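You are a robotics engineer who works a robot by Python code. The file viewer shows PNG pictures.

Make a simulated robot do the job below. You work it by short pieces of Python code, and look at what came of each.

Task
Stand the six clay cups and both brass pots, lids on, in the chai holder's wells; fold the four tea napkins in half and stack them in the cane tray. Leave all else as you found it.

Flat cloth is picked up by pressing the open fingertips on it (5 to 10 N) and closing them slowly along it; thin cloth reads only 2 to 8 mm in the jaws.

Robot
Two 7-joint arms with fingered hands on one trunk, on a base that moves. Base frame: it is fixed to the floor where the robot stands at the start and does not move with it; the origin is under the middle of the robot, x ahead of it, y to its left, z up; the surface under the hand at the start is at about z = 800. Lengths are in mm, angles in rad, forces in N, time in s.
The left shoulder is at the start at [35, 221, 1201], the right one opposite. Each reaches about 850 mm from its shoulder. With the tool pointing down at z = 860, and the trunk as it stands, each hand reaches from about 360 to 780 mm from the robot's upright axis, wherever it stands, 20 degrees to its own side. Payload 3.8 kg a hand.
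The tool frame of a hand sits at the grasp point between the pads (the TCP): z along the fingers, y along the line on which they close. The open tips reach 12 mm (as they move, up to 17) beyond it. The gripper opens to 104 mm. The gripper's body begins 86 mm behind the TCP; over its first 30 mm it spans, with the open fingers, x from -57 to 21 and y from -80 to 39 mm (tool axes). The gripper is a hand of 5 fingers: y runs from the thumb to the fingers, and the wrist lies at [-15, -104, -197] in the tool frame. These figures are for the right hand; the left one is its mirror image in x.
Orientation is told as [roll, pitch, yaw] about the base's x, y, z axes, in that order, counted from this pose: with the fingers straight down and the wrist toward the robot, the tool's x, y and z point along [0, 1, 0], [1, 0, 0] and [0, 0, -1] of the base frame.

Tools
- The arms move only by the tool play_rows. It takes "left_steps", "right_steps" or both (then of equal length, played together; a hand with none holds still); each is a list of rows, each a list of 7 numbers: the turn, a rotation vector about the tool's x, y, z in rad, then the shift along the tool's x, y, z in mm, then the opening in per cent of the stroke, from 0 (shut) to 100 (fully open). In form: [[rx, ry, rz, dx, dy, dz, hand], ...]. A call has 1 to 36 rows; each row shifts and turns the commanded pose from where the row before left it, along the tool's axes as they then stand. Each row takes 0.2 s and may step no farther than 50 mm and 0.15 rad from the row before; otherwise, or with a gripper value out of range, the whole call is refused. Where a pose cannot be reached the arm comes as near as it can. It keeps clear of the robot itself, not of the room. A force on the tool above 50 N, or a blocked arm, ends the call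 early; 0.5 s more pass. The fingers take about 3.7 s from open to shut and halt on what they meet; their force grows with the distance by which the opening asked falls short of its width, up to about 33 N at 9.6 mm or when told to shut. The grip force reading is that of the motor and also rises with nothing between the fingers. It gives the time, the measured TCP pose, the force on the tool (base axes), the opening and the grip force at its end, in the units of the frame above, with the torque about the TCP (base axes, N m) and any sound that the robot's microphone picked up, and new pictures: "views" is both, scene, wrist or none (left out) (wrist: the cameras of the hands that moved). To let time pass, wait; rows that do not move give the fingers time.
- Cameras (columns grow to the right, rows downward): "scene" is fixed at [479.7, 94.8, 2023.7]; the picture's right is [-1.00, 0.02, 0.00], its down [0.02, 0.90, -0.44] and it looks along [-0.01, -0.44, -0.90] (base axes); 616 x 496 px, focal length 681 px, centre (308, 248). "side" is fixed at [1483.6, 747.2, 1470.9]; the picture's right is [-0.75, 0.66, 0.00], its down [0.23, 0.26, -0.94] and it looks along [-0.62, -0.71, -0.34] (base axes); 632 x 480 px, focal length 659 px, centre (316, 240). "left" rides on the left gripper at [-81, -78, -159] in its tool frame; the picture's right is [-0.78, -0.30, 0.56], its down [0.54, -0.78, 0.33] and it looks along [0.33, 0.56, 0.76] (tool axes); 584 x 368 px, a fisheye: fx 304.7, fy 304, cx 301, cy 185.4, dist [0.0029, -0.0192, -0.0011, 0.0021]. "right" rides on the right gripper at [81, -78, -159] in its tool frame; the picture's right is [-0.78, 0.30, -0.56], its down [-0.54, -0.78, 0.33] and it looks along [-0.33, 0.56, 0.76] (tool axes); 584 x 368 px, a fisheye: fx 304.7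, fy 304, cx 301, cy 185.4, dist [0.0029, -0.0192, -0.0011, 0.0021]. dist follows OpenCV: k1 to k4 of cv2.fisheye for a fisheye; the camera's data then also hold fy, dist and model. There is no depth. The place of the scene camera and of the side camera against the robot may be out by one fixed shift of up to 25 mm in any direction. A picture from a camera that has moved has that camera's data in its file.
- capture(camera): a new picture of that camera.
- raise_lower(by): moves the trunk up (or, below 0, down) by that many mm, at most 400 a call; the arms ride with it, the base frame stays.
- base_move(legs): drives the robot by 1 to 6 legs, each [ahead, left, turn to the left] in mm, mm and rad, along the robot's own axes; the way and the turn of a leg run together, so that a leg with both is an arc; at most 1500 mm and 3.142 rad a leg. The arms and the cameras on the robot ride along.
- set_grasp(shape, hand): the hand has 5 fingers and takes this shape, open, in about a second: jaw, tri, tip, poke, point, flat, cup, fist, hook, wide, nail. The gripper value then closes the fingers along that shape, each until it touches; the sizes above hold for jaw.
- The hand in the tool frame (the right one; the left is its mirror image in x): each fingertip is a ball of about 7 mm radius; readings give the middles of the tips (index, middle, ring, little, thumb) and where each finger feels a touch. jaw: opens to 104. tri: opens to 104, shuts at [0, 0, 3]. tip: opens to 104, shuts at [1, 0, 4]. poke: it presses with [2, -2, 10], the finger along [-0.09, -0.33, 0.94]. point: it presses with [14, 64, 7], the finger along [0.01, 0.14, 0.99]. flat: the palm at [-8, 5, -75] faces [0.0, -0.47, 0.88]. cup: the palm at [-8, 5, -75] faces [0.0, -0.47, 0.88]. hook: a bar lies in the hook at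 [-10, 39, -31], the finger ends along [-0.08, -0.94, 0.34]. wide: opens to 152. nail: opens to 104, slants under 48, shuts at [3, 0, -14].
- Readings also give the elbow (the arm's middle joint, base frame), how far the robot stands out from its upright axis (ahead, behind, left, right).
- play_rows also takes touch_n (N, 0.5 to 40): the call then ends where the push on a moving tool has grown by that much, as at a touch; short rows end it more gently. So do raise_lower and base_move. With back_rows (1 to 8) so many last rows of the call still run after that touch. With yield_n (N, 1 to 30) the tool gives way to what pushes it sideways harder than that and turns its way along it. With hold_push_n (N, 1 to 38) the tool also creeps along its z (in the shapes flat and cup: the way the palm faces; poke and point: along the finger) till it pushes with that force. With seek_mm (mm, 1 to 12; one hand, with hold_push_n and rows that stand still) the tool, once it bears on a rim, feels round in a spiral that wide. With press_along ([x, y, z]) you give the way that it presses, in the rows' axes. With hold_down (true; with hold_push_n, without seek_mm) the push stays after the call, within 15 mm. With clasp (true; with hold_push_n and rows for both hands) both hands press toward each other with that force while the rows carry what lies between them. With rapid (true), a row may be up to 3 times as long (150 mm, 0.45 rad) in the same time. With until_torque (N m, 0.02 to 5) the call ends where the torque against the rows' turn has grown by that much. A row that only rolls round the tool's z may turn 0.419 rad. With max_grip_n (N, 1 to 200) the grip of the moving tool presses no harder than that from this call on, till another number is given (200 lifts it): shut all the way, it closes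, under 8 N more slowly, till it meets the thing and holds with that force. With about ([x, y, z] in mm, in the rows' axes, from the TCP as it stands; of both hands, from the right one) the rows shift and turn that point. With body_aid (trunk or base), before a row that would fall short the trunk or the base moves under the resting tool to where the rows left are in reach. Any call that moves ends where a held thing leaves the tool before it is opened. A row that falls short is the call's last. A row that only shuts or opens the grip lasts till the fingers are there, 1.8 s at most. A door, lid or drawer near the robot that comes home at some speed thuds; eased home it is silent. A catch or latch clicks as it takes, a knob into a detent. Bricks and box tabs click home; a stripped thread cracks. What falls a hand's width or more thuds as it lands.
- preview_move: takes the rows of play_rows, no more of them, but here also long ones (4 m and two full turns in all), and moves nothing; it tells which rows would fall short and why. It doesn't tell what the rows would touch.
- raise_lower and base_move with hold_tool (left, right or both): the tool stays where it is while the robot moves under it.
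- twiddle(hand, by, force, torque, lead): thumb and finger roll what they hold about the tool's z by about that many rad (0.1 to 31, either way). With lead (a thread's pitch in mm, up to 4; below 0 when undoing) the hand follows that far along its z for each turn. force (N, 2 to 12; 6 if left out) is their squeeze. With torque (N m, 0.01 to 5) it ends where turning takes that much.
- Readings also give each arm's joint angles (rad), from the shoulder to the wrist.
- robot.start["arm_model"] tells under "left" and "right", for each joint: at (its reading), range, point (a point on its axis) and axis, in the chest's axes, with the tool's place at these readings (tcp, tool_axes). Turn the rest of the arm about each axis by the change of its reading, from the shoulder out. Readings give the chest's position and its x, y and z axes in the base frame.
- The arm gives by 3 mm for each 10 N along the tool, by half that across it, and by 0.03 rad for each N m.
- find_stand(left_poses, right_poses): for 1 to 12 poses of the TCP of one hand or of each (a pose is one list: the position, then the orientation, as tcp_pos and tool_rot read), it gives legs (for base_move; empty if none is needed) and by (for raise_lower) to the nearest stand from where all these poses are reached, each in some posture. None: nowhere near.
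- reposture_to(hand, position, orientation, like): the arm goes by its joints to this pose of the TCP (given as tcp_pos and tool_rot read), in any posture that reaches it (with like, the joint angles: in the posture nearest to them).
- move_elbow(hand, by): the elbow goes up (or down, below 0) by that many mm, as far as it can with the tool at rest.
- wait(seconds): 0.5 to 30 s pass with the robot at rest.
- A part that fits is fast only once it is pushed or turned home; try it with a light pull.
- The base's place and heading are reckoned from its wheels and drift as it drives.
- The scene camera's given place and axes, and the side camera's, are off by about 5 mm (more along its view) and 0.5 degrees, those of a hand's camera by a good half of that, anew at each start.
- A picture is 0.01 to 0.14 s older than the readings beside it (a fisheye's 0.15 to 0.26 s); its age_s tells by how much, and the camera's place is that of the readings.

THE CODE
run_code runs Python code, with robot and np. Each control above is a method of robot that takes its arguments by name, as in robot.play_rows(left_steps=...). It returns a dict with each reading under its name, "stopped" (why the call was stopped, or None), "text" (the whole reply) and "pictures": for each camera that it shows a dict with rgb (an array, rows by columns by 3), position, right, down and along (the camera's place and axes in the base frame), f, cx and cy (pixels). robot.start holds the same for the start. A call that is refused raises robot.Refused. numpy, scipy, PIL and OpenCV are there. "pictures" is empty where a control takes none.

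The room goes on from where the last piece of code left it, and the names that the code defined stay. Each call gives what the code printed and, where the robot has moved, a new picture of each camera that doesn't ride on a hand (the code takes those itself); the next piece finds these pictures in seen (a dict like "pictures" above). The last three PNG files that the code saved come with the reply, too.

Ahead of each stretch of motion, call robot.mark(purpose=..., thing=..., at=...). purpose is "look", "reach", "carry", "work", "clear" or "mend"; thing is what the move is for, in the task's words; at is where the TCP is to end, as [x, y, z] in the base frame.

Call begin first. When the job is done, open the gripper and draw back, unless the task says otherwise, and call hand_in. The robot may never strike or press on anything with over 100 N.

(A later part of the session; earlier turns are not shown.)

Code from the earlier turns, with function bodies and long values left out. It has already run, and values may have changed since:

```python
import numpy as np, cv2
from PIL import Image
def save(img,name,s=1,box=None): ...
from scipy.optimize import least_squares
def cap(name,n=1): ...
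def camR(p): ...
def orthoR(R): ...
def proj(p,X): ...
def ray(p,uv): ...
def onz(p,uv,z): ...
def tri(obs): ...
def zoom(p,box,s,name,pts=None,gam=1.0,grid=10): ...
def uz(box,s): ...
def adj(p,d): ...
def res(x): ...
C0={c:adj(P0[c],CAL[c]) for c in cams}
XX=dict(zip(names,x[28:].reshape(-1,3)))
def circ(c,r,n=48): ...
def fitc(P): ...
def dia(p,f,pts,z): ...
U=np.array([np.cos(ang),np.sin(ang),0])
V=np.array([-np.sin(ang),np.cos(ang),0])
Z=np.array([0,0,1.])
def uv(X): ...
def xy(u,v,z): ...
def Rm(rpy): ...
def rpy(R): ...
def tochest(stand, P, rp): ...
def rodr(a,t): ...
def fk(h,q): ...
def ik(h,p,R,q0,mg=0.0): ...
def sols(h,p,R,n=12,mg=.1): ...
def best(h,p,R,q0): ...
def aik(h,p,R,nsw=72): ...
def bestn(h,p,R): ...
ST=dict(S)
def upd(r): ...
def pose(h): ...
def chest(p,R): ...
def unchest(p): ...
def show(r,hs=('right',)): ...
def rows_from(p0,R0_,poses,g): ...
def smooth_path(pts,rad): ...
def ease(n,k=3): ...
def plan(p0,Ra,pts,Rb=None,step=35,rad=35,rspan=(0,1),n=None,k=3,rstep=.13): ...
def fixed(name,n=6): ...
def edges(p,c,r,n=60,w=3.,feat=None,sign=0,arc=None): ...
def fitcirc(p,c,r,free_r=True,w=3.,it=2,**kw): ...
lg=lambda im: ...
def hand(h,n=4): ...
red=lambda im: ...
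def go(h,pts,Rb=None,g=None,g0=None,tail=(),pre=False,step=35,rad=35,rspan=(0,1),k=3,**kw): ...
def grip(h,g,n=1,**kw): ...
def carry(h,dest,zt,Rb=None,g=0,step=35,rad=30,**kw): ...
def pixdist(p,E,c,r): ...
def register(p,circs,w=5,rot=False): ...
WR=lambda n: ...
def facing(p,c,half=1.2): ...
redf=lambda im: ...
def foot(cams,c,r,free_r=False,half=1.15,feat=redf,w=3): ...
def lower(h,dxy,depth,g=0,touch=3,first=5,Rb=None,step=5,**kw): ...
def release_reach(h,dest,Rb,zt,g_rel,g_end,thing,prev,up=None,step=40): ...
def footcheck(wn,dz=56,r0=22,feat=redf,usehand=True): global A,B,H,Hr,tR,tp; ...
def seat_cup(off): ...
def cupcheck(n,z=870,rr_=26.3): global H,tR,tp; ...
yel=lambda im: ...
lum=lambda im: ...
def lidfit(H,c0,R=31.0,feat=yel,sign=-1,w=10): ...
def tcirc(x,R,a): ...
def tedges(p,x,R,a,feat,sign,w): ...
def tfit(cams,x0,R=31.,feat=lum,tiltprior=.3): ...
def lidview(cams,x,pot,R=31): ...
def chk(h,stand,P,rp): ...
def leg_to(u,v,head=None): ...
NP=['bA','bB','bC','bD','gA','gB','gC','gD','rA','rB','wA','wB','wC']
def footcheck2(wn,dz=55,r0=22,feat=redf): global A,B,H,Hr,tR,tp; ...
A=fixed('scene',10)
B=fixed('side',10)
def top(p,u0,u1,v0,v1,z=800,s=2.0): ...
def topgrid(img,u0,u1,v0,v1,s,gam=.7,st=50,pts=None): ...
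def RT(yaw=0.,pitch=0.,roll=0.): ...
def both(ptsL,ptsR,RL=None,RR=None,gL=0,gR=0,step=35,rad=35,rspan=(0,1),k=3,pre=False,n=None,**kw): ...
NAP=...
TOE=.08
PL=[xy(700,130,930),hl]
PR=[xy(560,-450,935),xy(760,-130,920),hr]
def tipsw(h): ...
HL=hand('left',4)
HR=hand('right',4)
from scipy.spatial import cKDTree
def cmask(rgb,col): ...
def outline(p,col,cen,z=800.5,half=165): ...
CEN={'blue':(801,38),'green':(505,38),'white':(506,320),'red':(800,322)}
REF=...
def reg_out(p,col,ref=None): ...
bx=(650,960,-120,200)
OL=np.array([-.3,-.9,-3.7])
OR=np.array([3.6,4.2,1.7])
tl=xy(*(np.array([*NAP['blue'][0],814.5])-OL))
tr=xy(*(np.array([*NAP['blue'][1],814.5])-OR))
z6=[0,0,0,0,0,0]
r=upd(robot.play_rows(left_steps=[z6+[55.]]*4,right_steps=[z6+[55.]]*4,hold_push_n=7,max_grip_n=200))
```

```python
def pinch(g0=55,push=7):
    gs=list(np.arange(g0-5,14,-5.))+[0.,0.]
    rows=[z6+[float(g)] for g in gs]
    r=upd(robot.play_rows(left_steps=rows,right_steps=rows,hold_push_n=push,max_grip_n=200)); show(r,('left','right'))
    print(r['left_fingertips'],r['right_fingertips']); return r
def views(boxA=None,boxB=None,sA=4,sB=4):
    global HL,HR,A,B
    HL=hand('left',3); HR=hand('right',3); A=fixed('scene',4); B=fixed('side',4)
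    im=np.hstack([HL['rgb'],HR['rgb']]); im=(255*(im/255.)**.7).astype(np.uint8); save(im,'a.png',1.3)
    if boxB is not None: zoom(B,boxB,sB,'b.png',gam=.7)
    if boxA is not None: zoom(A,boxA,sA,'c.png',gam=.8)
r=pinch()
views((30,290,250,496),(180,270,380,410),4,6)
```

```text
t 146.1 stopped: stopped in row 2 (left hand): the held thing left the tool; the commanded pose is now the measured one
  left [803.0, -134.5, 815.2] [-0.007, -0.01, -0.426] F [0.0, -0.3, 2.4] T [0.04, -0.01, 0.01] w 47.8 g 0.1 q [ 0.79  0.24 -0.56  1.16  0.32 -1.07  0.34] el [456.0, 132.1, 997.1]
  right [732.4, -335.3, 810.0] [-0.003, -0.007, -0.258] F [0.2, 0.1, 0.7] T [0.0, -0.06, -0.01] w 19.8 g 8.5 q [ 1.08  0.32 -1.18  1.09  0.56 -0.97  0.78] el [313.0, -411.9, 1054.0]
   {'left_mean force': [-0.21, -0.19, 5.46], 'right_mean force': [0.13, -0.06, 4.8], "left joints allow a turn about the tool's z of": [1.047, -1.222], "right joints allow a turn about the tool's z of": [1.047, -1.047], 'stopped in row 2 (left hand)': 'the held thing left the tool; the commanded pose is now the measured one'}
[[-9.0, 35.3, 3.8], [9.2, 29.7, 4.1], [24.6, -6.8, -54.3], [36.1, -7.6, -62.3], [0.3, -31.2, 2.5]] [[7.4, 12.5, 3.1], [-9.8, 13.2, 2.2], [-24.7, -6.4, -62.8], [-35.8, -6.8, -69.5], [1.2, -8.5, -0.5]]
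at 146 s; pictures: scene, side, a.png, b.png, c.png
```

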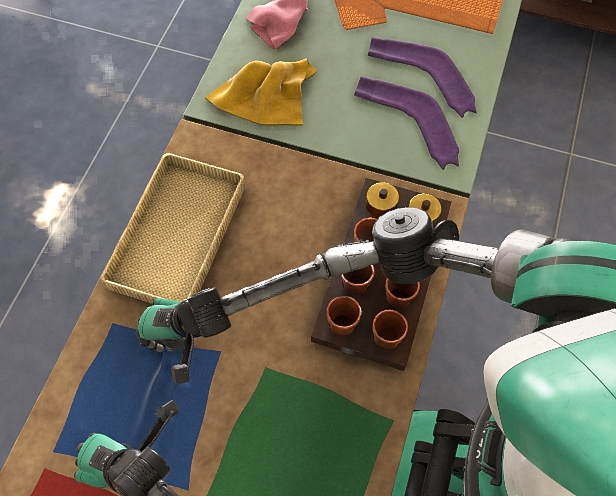

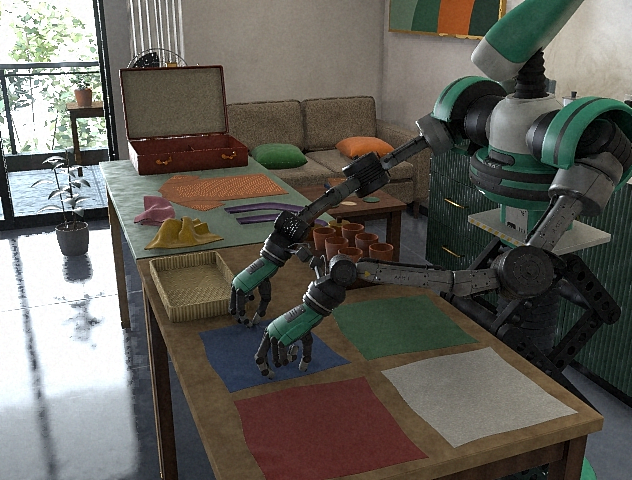

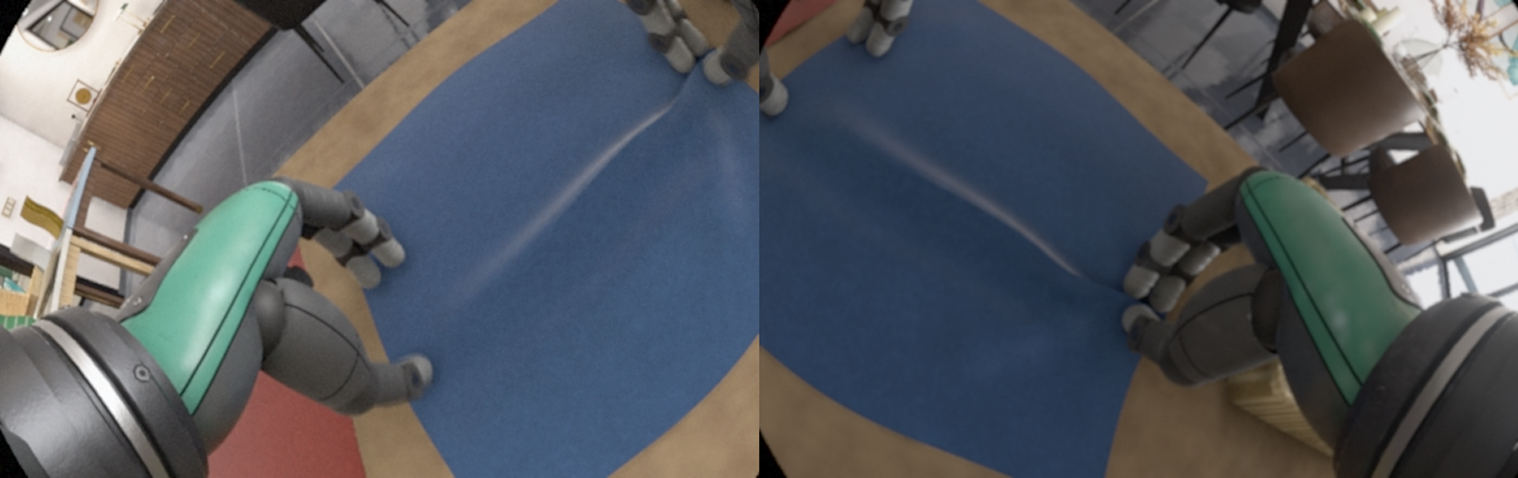

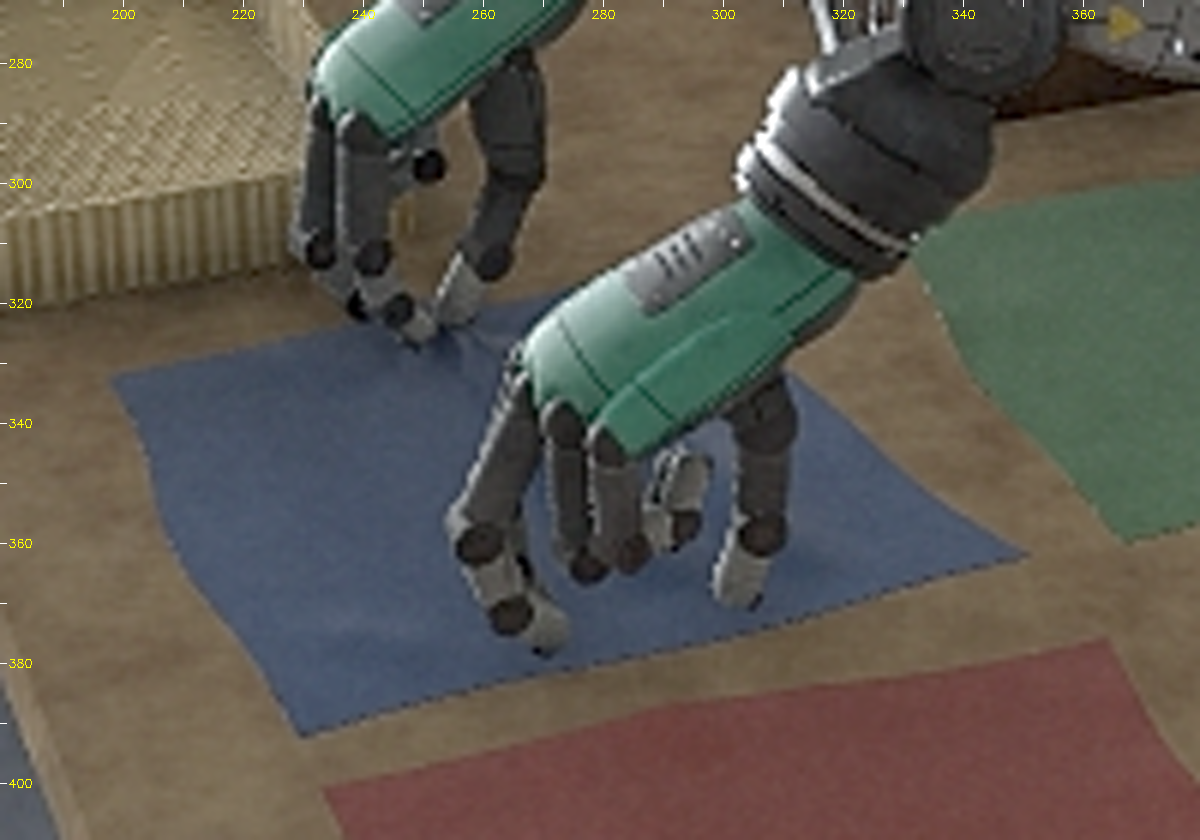

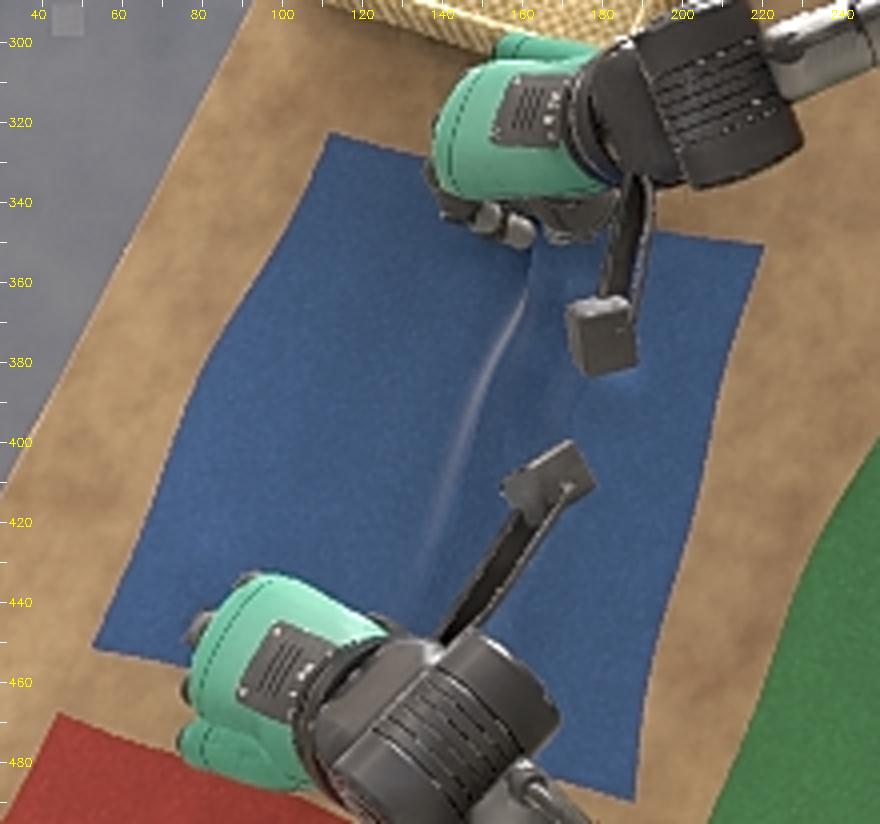

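```python
print(r['text'][:1800])
bx=(650,960,-120,200)
Image.fromarray(np.hstack([topgrid(top(p_,*bx,z=799,s=2),*bx,2,pts=REF['blue'][::25]) for p_ in (A,B)])).save('c.png')
HR=hand('right',8); zoom(HR,(200,170,380,320),6,'a.png',gam=.6)
HL=hand('left',8); zoom(HL,(440,0,584,130),7,'b.png',gam=.6)
```

```text
clock: 146.1
left_tcp_pos: [803.0, -134.5, 815.2]
left_tool_rot: [-0.007, -0.01, -0.426]
left_ft_force: [0.0, -0.3, 2.4]
left_mean force: [-0.21, -0.19, 5.46]
left_ft_torque: [0.04, -0.01, 0.01]
left_gripper_width: 47.8
left_finger_force: 0.1
left_shape: tri
left_fingertips: [[-9.0, 35.3, 3.8], [9.2, 29.7, 4.1], [24.6, -6.8, -54.3], [36.1, -7.6, -62.3], [0.3, -31.2, 2.5]]
left_joint angles: [0.794, 0.237, -0.562, 1.162, 0.321, -1.066, 0.344]
left_elbow: [456.0, 132.1, 997.1]
right_tcp_pos: [732.4, -335.3, 810.0]
right_tool_rot: [-0.003, -0.007, -0.258]
right_ft_force: [0.2, 0.1, 0.7]
right_mean force: [0.13, -0.06, 4.8]
right_ft_torque: [0.0, -0.06, -0.01]
right_gripper_width: 19.8
right_finger_force: 8.5
right_shape: tri
right_fingertips: [[7.4, 12.5, 3.1], [-9.8, 13.2, 2.2], [-24.7, -6.4, -62.8], [-35.8, -6.8, -69.5], [1.2, -8.5, -0.5]]
right_joint angles: [1.084, 0.319, -1.178, 1.089, 0.562, -0.967, 0.775]
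right_elbow: [313.0, -411.9, 1054.0]
left joints allow a turn about the tool's z of: [1.047, -1.222]
right joints allow a turn about the tool's z of: [1.047, -1.047]
trunk travel left (down, up): [-275.0, 182.0]
robot x, y, heading: [141.9, -51.8, -0.326]
stands out: [720.0, 360.0, 350.0, 370.0]
chest position: [136.1, -48.5, 1202.8]
chest axes: [[0.9422, -0.3229, -0.0889], [0.3242, 0.946, 0.0001], [0.0841, -0.0289, 0.996]]
stopped in row 2 (left hand): the held thing left the tool; the commanded pose is now the measured one
at 146 s; pictures: c.png, a.png, b.png
```

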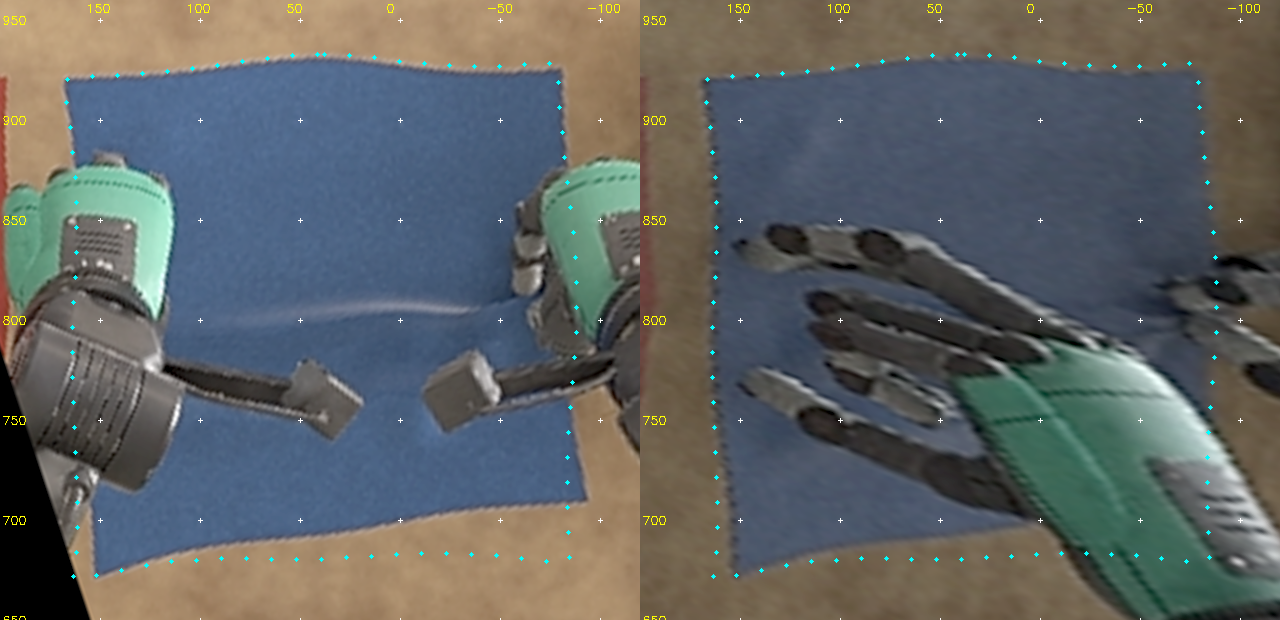

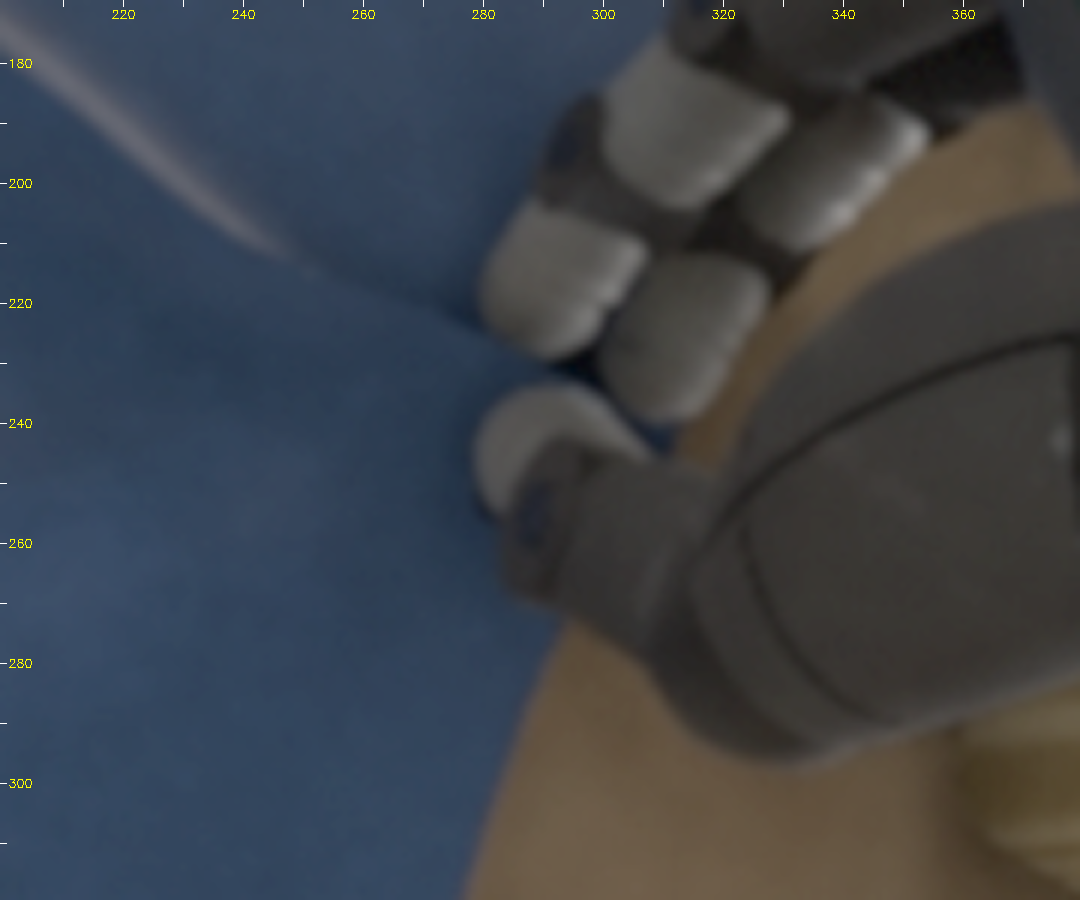

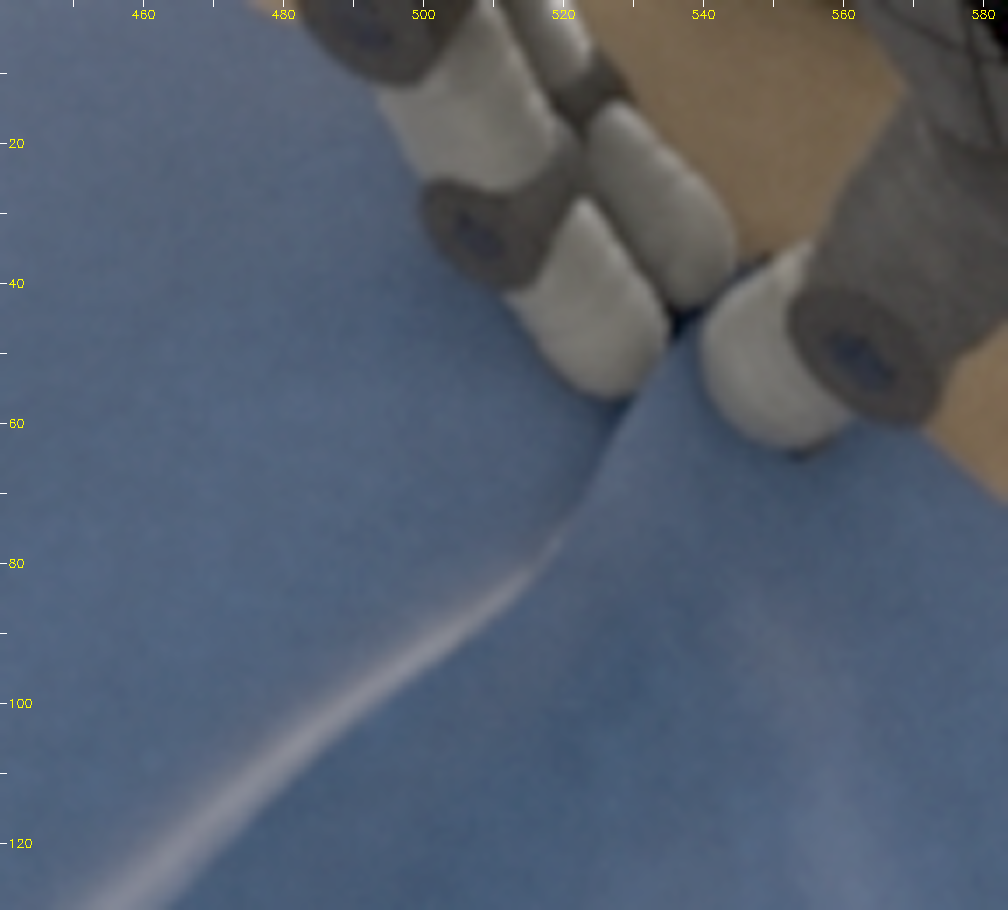

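```python
robot.mark(purpose='mend',thing='blue tea napkin',at=pose('left')[0].tolist())
r=upd(robot.play_rows(left_steps=[[.016,0,0,0,0,0,47.]]+[z6+[47.]]*3,hold_push_n=7)); show(r,('left',))
def load_off(h):
    p,R=pose(h); F=np.array(ST[h+'_ft_force']); T_=np.array(ST[h+'_ft_torque'])*1000
    r_=np.array([-T_[1],T_[0],0])/F[2]; return (R.T@r_).round(0)
print('load centre in tool',load_off('left'))
rows=[z6+[0.]]*2
r=upd(robot.play_rows(left_steps=rows,right_steps=rows,hold_push_n=7)); show(r,('left','right'))
print(r['left_fingertips'],r['right_fingertips'])
views(None,(180,270,380,410),4,6)
Image.fromarray(np.hstack([topgrid(top(p_,*bx,z=799,s=2),*bx,2,pts=REF['blue'][::25]) for p_ in (A,B)])).save('c.png')
```

```text
t 147.6 stopped: None
  left [802.9, -134.6, 815.1] [-0.008, -0.002, -0.426] F [-1.1, 0.0, 6.2] T [-0.11, -0.27, 0.0] w 49.5 g 0.1 q [ 0.8   0.23 -0.56  1.14  0.33 -1.07  0.34] el [457.9, 129.1, 999.0]
   {'left_mean force': [-0.36, -0.02, 6.27], 'right_mean force': [-0.09, -0.31, 1.11], "left joints allow a turn about the tool's z of": [1.047, -1.222]}
load centre in tool [ 2. 47.  0.]
t 150.4 stopped: stopped in row 2 (left hand): the held thing left the tool; the commanded pose is now the measured one
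  left [803.2, -134.0, 814.8] [-0.008, 0.0, -0.424] F [-1.0, 0.7, 6.2] T [-0.04, -0.09, 0.03] w 8.0 g 0.1 q [ 0.8   0.23 -0.56  1.14  0.33 -1.07  0.34] el [458.0, 130.0, 998.9]
  right [732.9, -335.1, 810.1] [-0.002, -0.011, -0.26] F [-1.5, 0.4, 1.4] T [-0.03, -0.03, -0.02] w 4.0 g 32.5 q [ 1.08  0.32 -1.18  1.08  0.56 -0.96  0.78] el [313.1, -411.0, 1053.1]
   {'left_mean force': [0.65, -0.49, 2.9], 'left_touch': [None, None, None, None, [-4.1, -12.4, 11.6]], 'right_mean force': [-1.86, -1.68, 8.22], "left joints allow a turn about the tool's z of": [1.047, -1.222], "right joints allow a turn about the tool's z of": [1.047, -1.047], 'stopped in row 2 (left hand)': 'the held thing left the tool; the commanded pose is now the measured one'}
[[-9.3, 14.6, 4.1], [8.9, 9.1, 4.4], [24.2, -7.7, -54.4], [36.1, -7.6, -62.3], [0.0, -9.4, 2.8]] [[8.8, 5.8, 2.7], [-9.8, 4.2, 0.0], [-24.9, -4.5, -66.1], [-37.2, -6.5, -70.2], [0.9, -3.9, -0.6]]
at 150 s; pictures: scene, side, a.png, b.png, c.png
```

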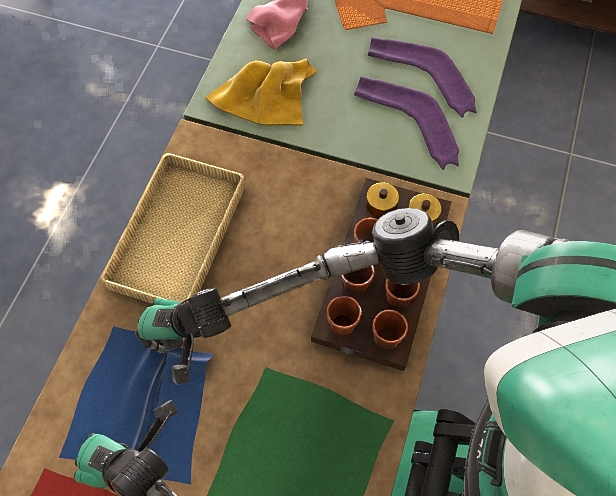

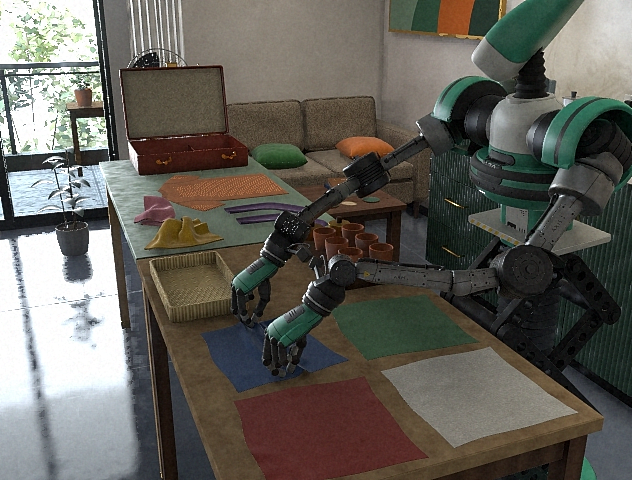

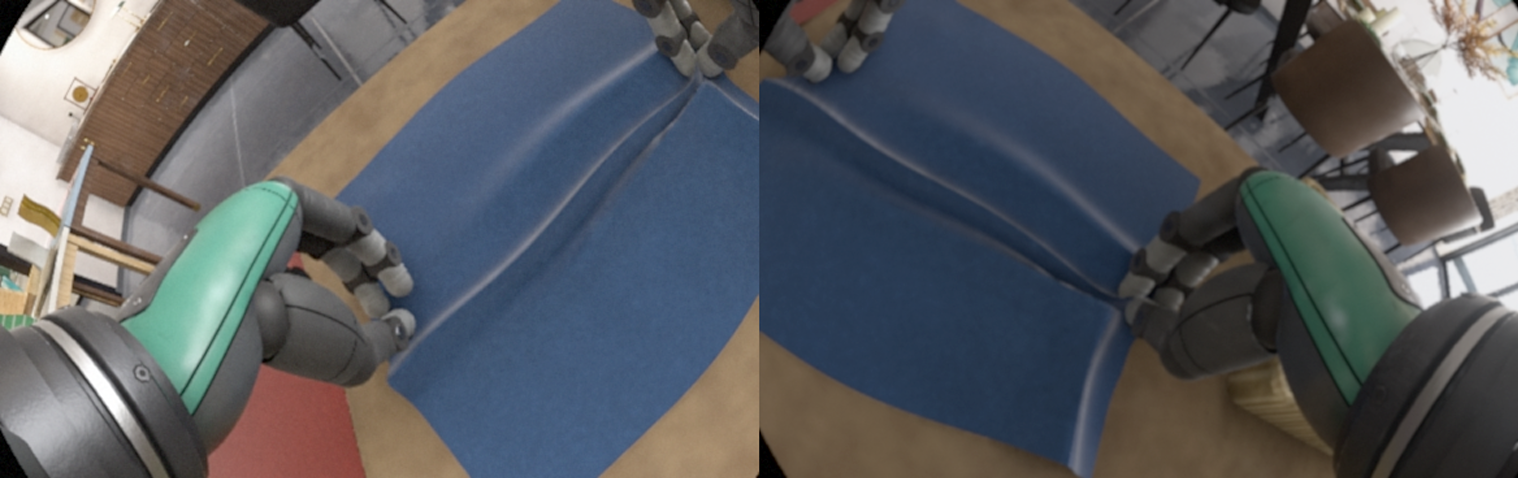

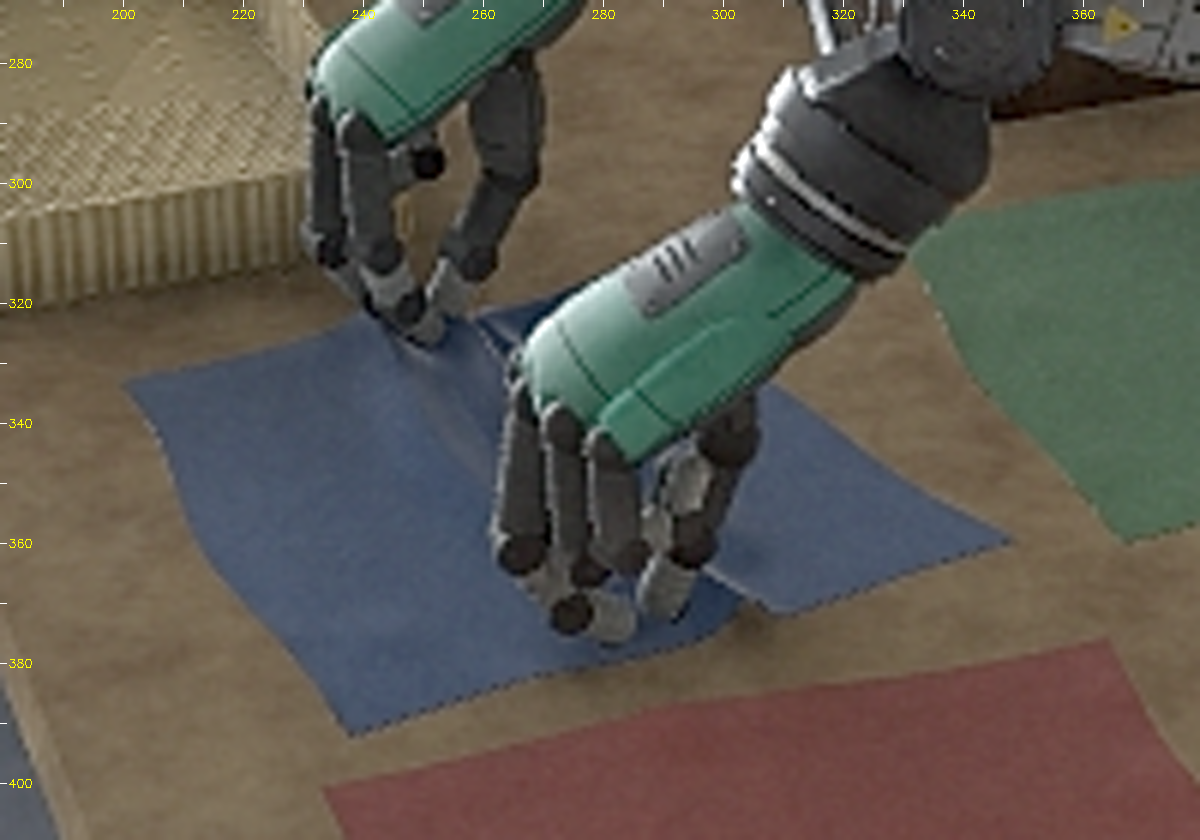

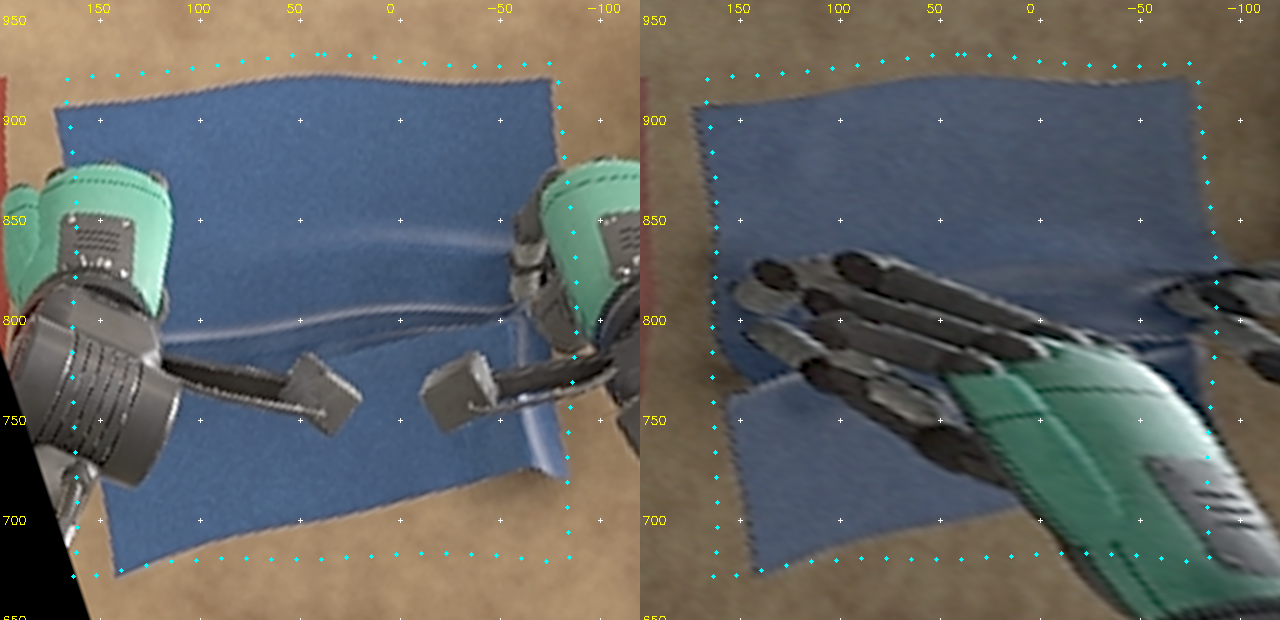

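```python
HR=hand('right',8); zoom(HR,(150,150,380,368),5,'a.png',gam=.6)
HL=hand('left',8); zoom(HL,(420,0,584,150),7,'b.png',gam=.6)
zoom(HL,(240,160,420,330),6,'c.png',gam=.6)
```

```text
at 150 s; pictures: a.png, b.png, c.png
```

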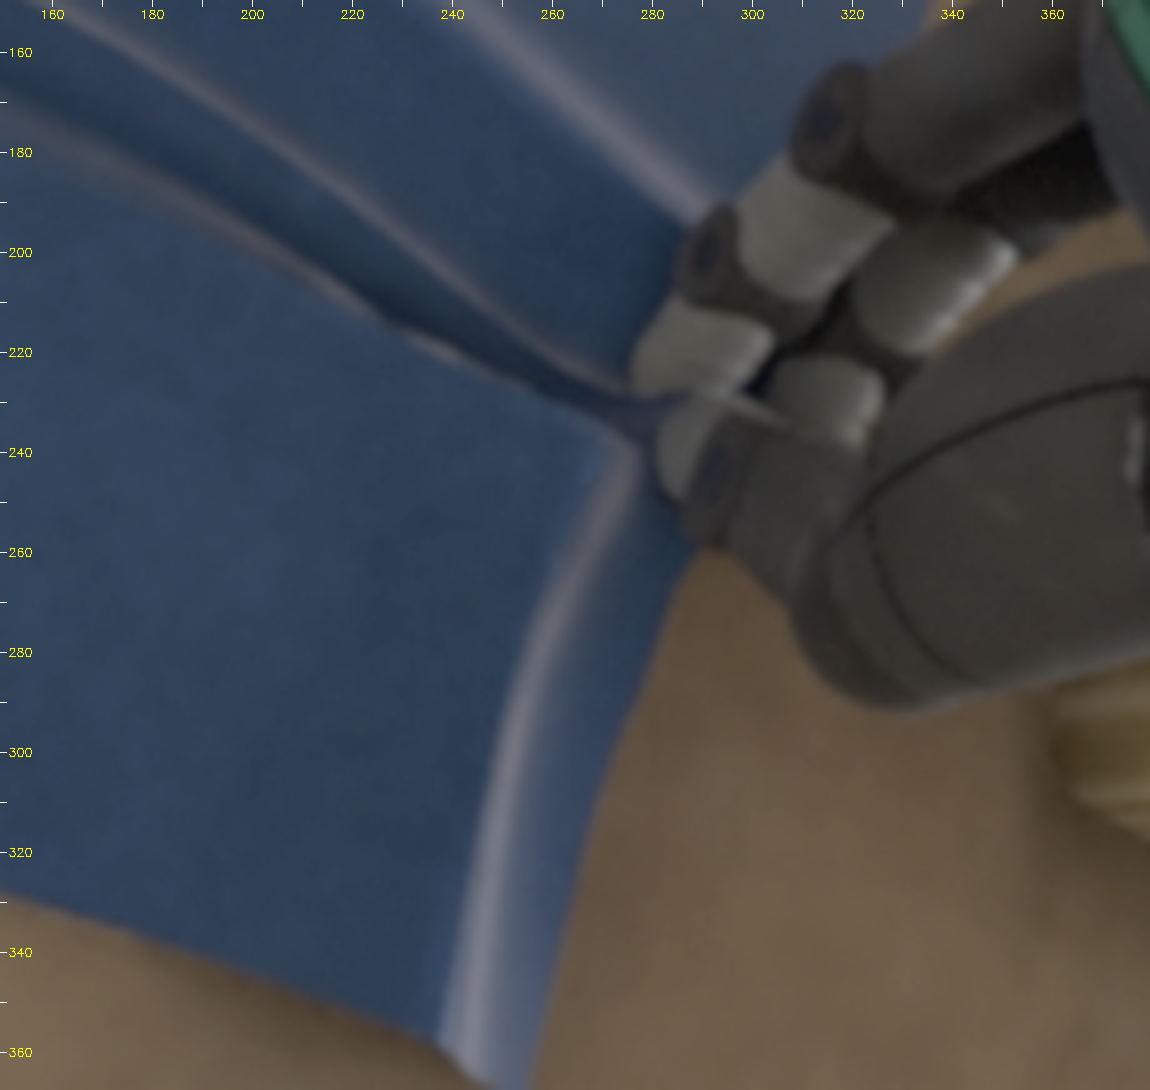

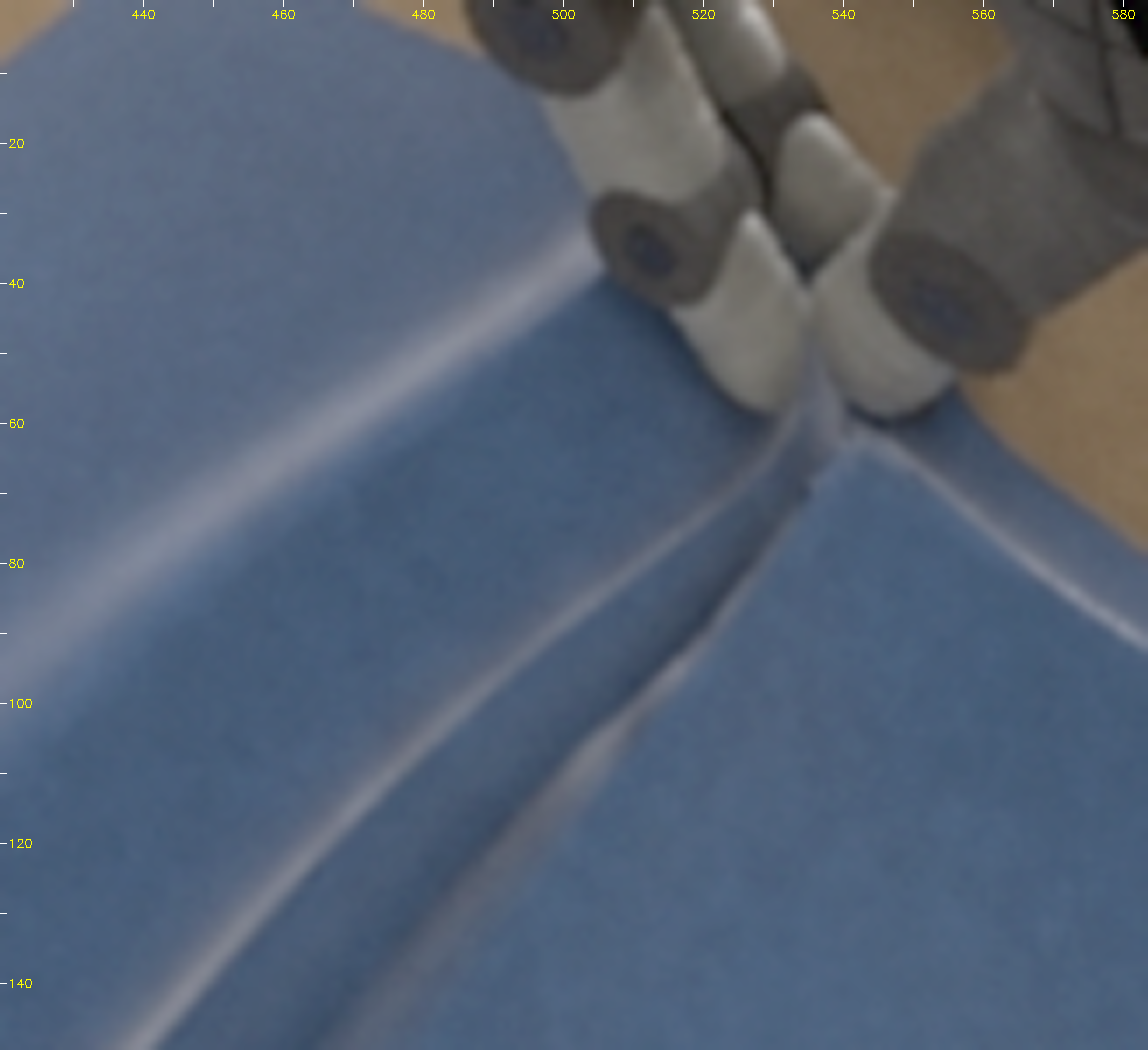

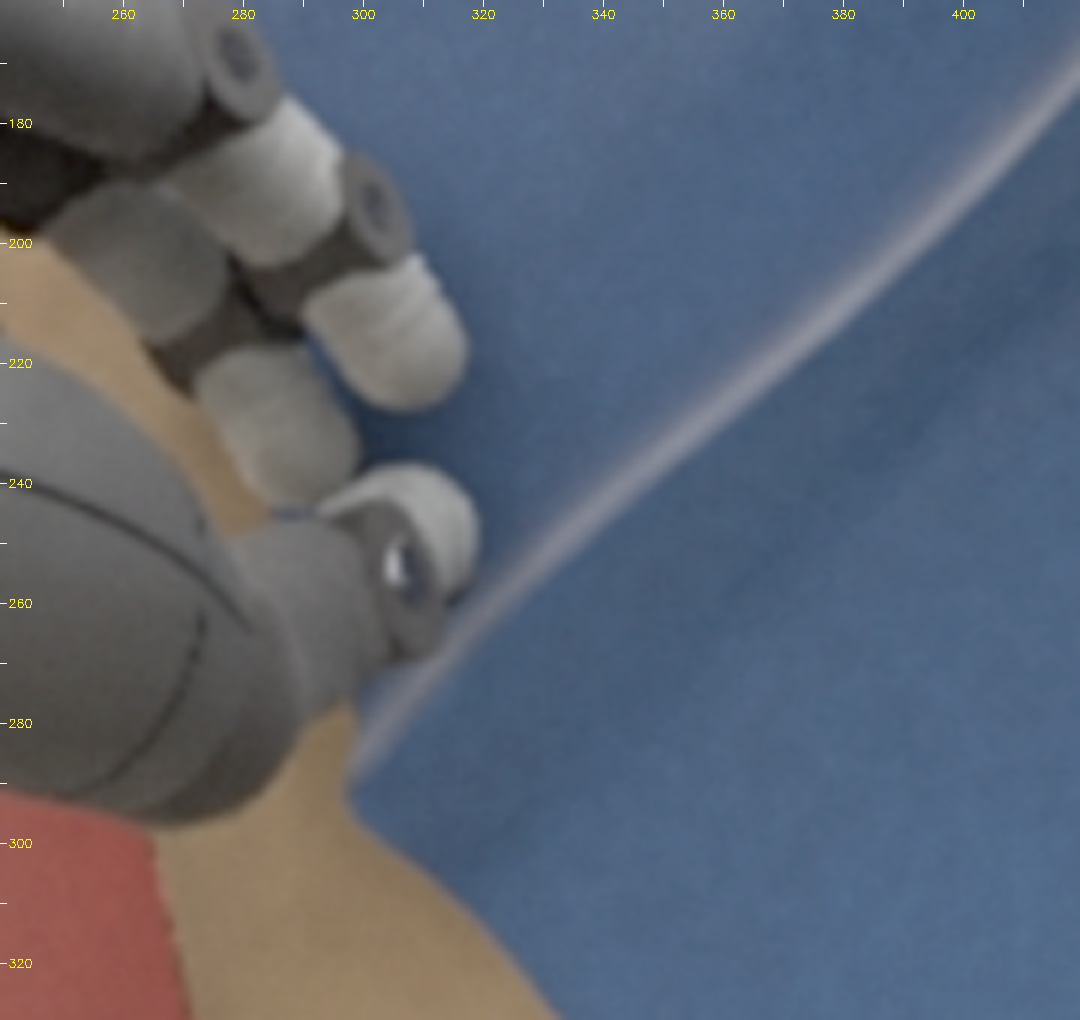

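```python
robot.mark(purpose='mend',thing='blue tea napkin',at=(pose('right')[0]+[0,0,35]).tolist())
pl,Rl=pose('left'); pr,Rr=pose('right')
a=[(pl+[0,0,3],Rl),(pl+[0,0,4],Rl),(pl+[0,0,10],RT(-TOE)),(pl+[0,0,22],RT(-TOE)),(pl+[0,0,32]-8*U+6*V,RT(-TOE))]
b=[(pr+[0,0,2],Rr),(pr+[0,0,2],Rr),(pr+[0,0,10],RT(TOE)),(pr+[0,0,22],RT(TOE)),(pr+[0,0,32]-6*V,RT(TOE))]
r=upd(robot.play_rows(left_steps=rows_from(pl,Rl,a,[20,34,34,34,34]),right_steps=rows_from(pr,Rr,b,[20,34,34,34,34]))); show(r,('left','right'))
views(None,(180,270,380,410),4,6)
Image.fromarray(np.hstack([topgrid(top(p_,*bx,z=799,s=2),*bx,2,pts=REF['blue'][::25]) for p_ in (A,B)])).save('c.png')
```

```text
t 153.9 stopped: None
  left [797.7, -125.9, 843.7] [0.0, 0.007, -0.417] F [-0.3, -0.2, -0.2] T [0.01, -0.05, 0.03] w 34.0 g 0.1 q [ 0.8   0.26 -0.55  1.26  0.34 -1.17  0.35] el [459.0, 140.0, 999.1]
  right [730.9, -341.5, 840.8] [-0.005, -0.002, -0.26] F [-0.1, 0.1, -0.3] T [-0.03, -0.03, -0.01] w 35.8 g 0.1 q [ 1.11  0.36 -1.15  1.16  0.59 -1.04  0.75] el [311.0, -422.9, 1062.0]
   {"left joints allow a turn about the tool's z of": [1.222, -1.396], "right joints allow a turn about the tool's z of": [1.047, -1.047]}
at 154 s; pictures: scene, side, a.png, b.png, c.png
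```

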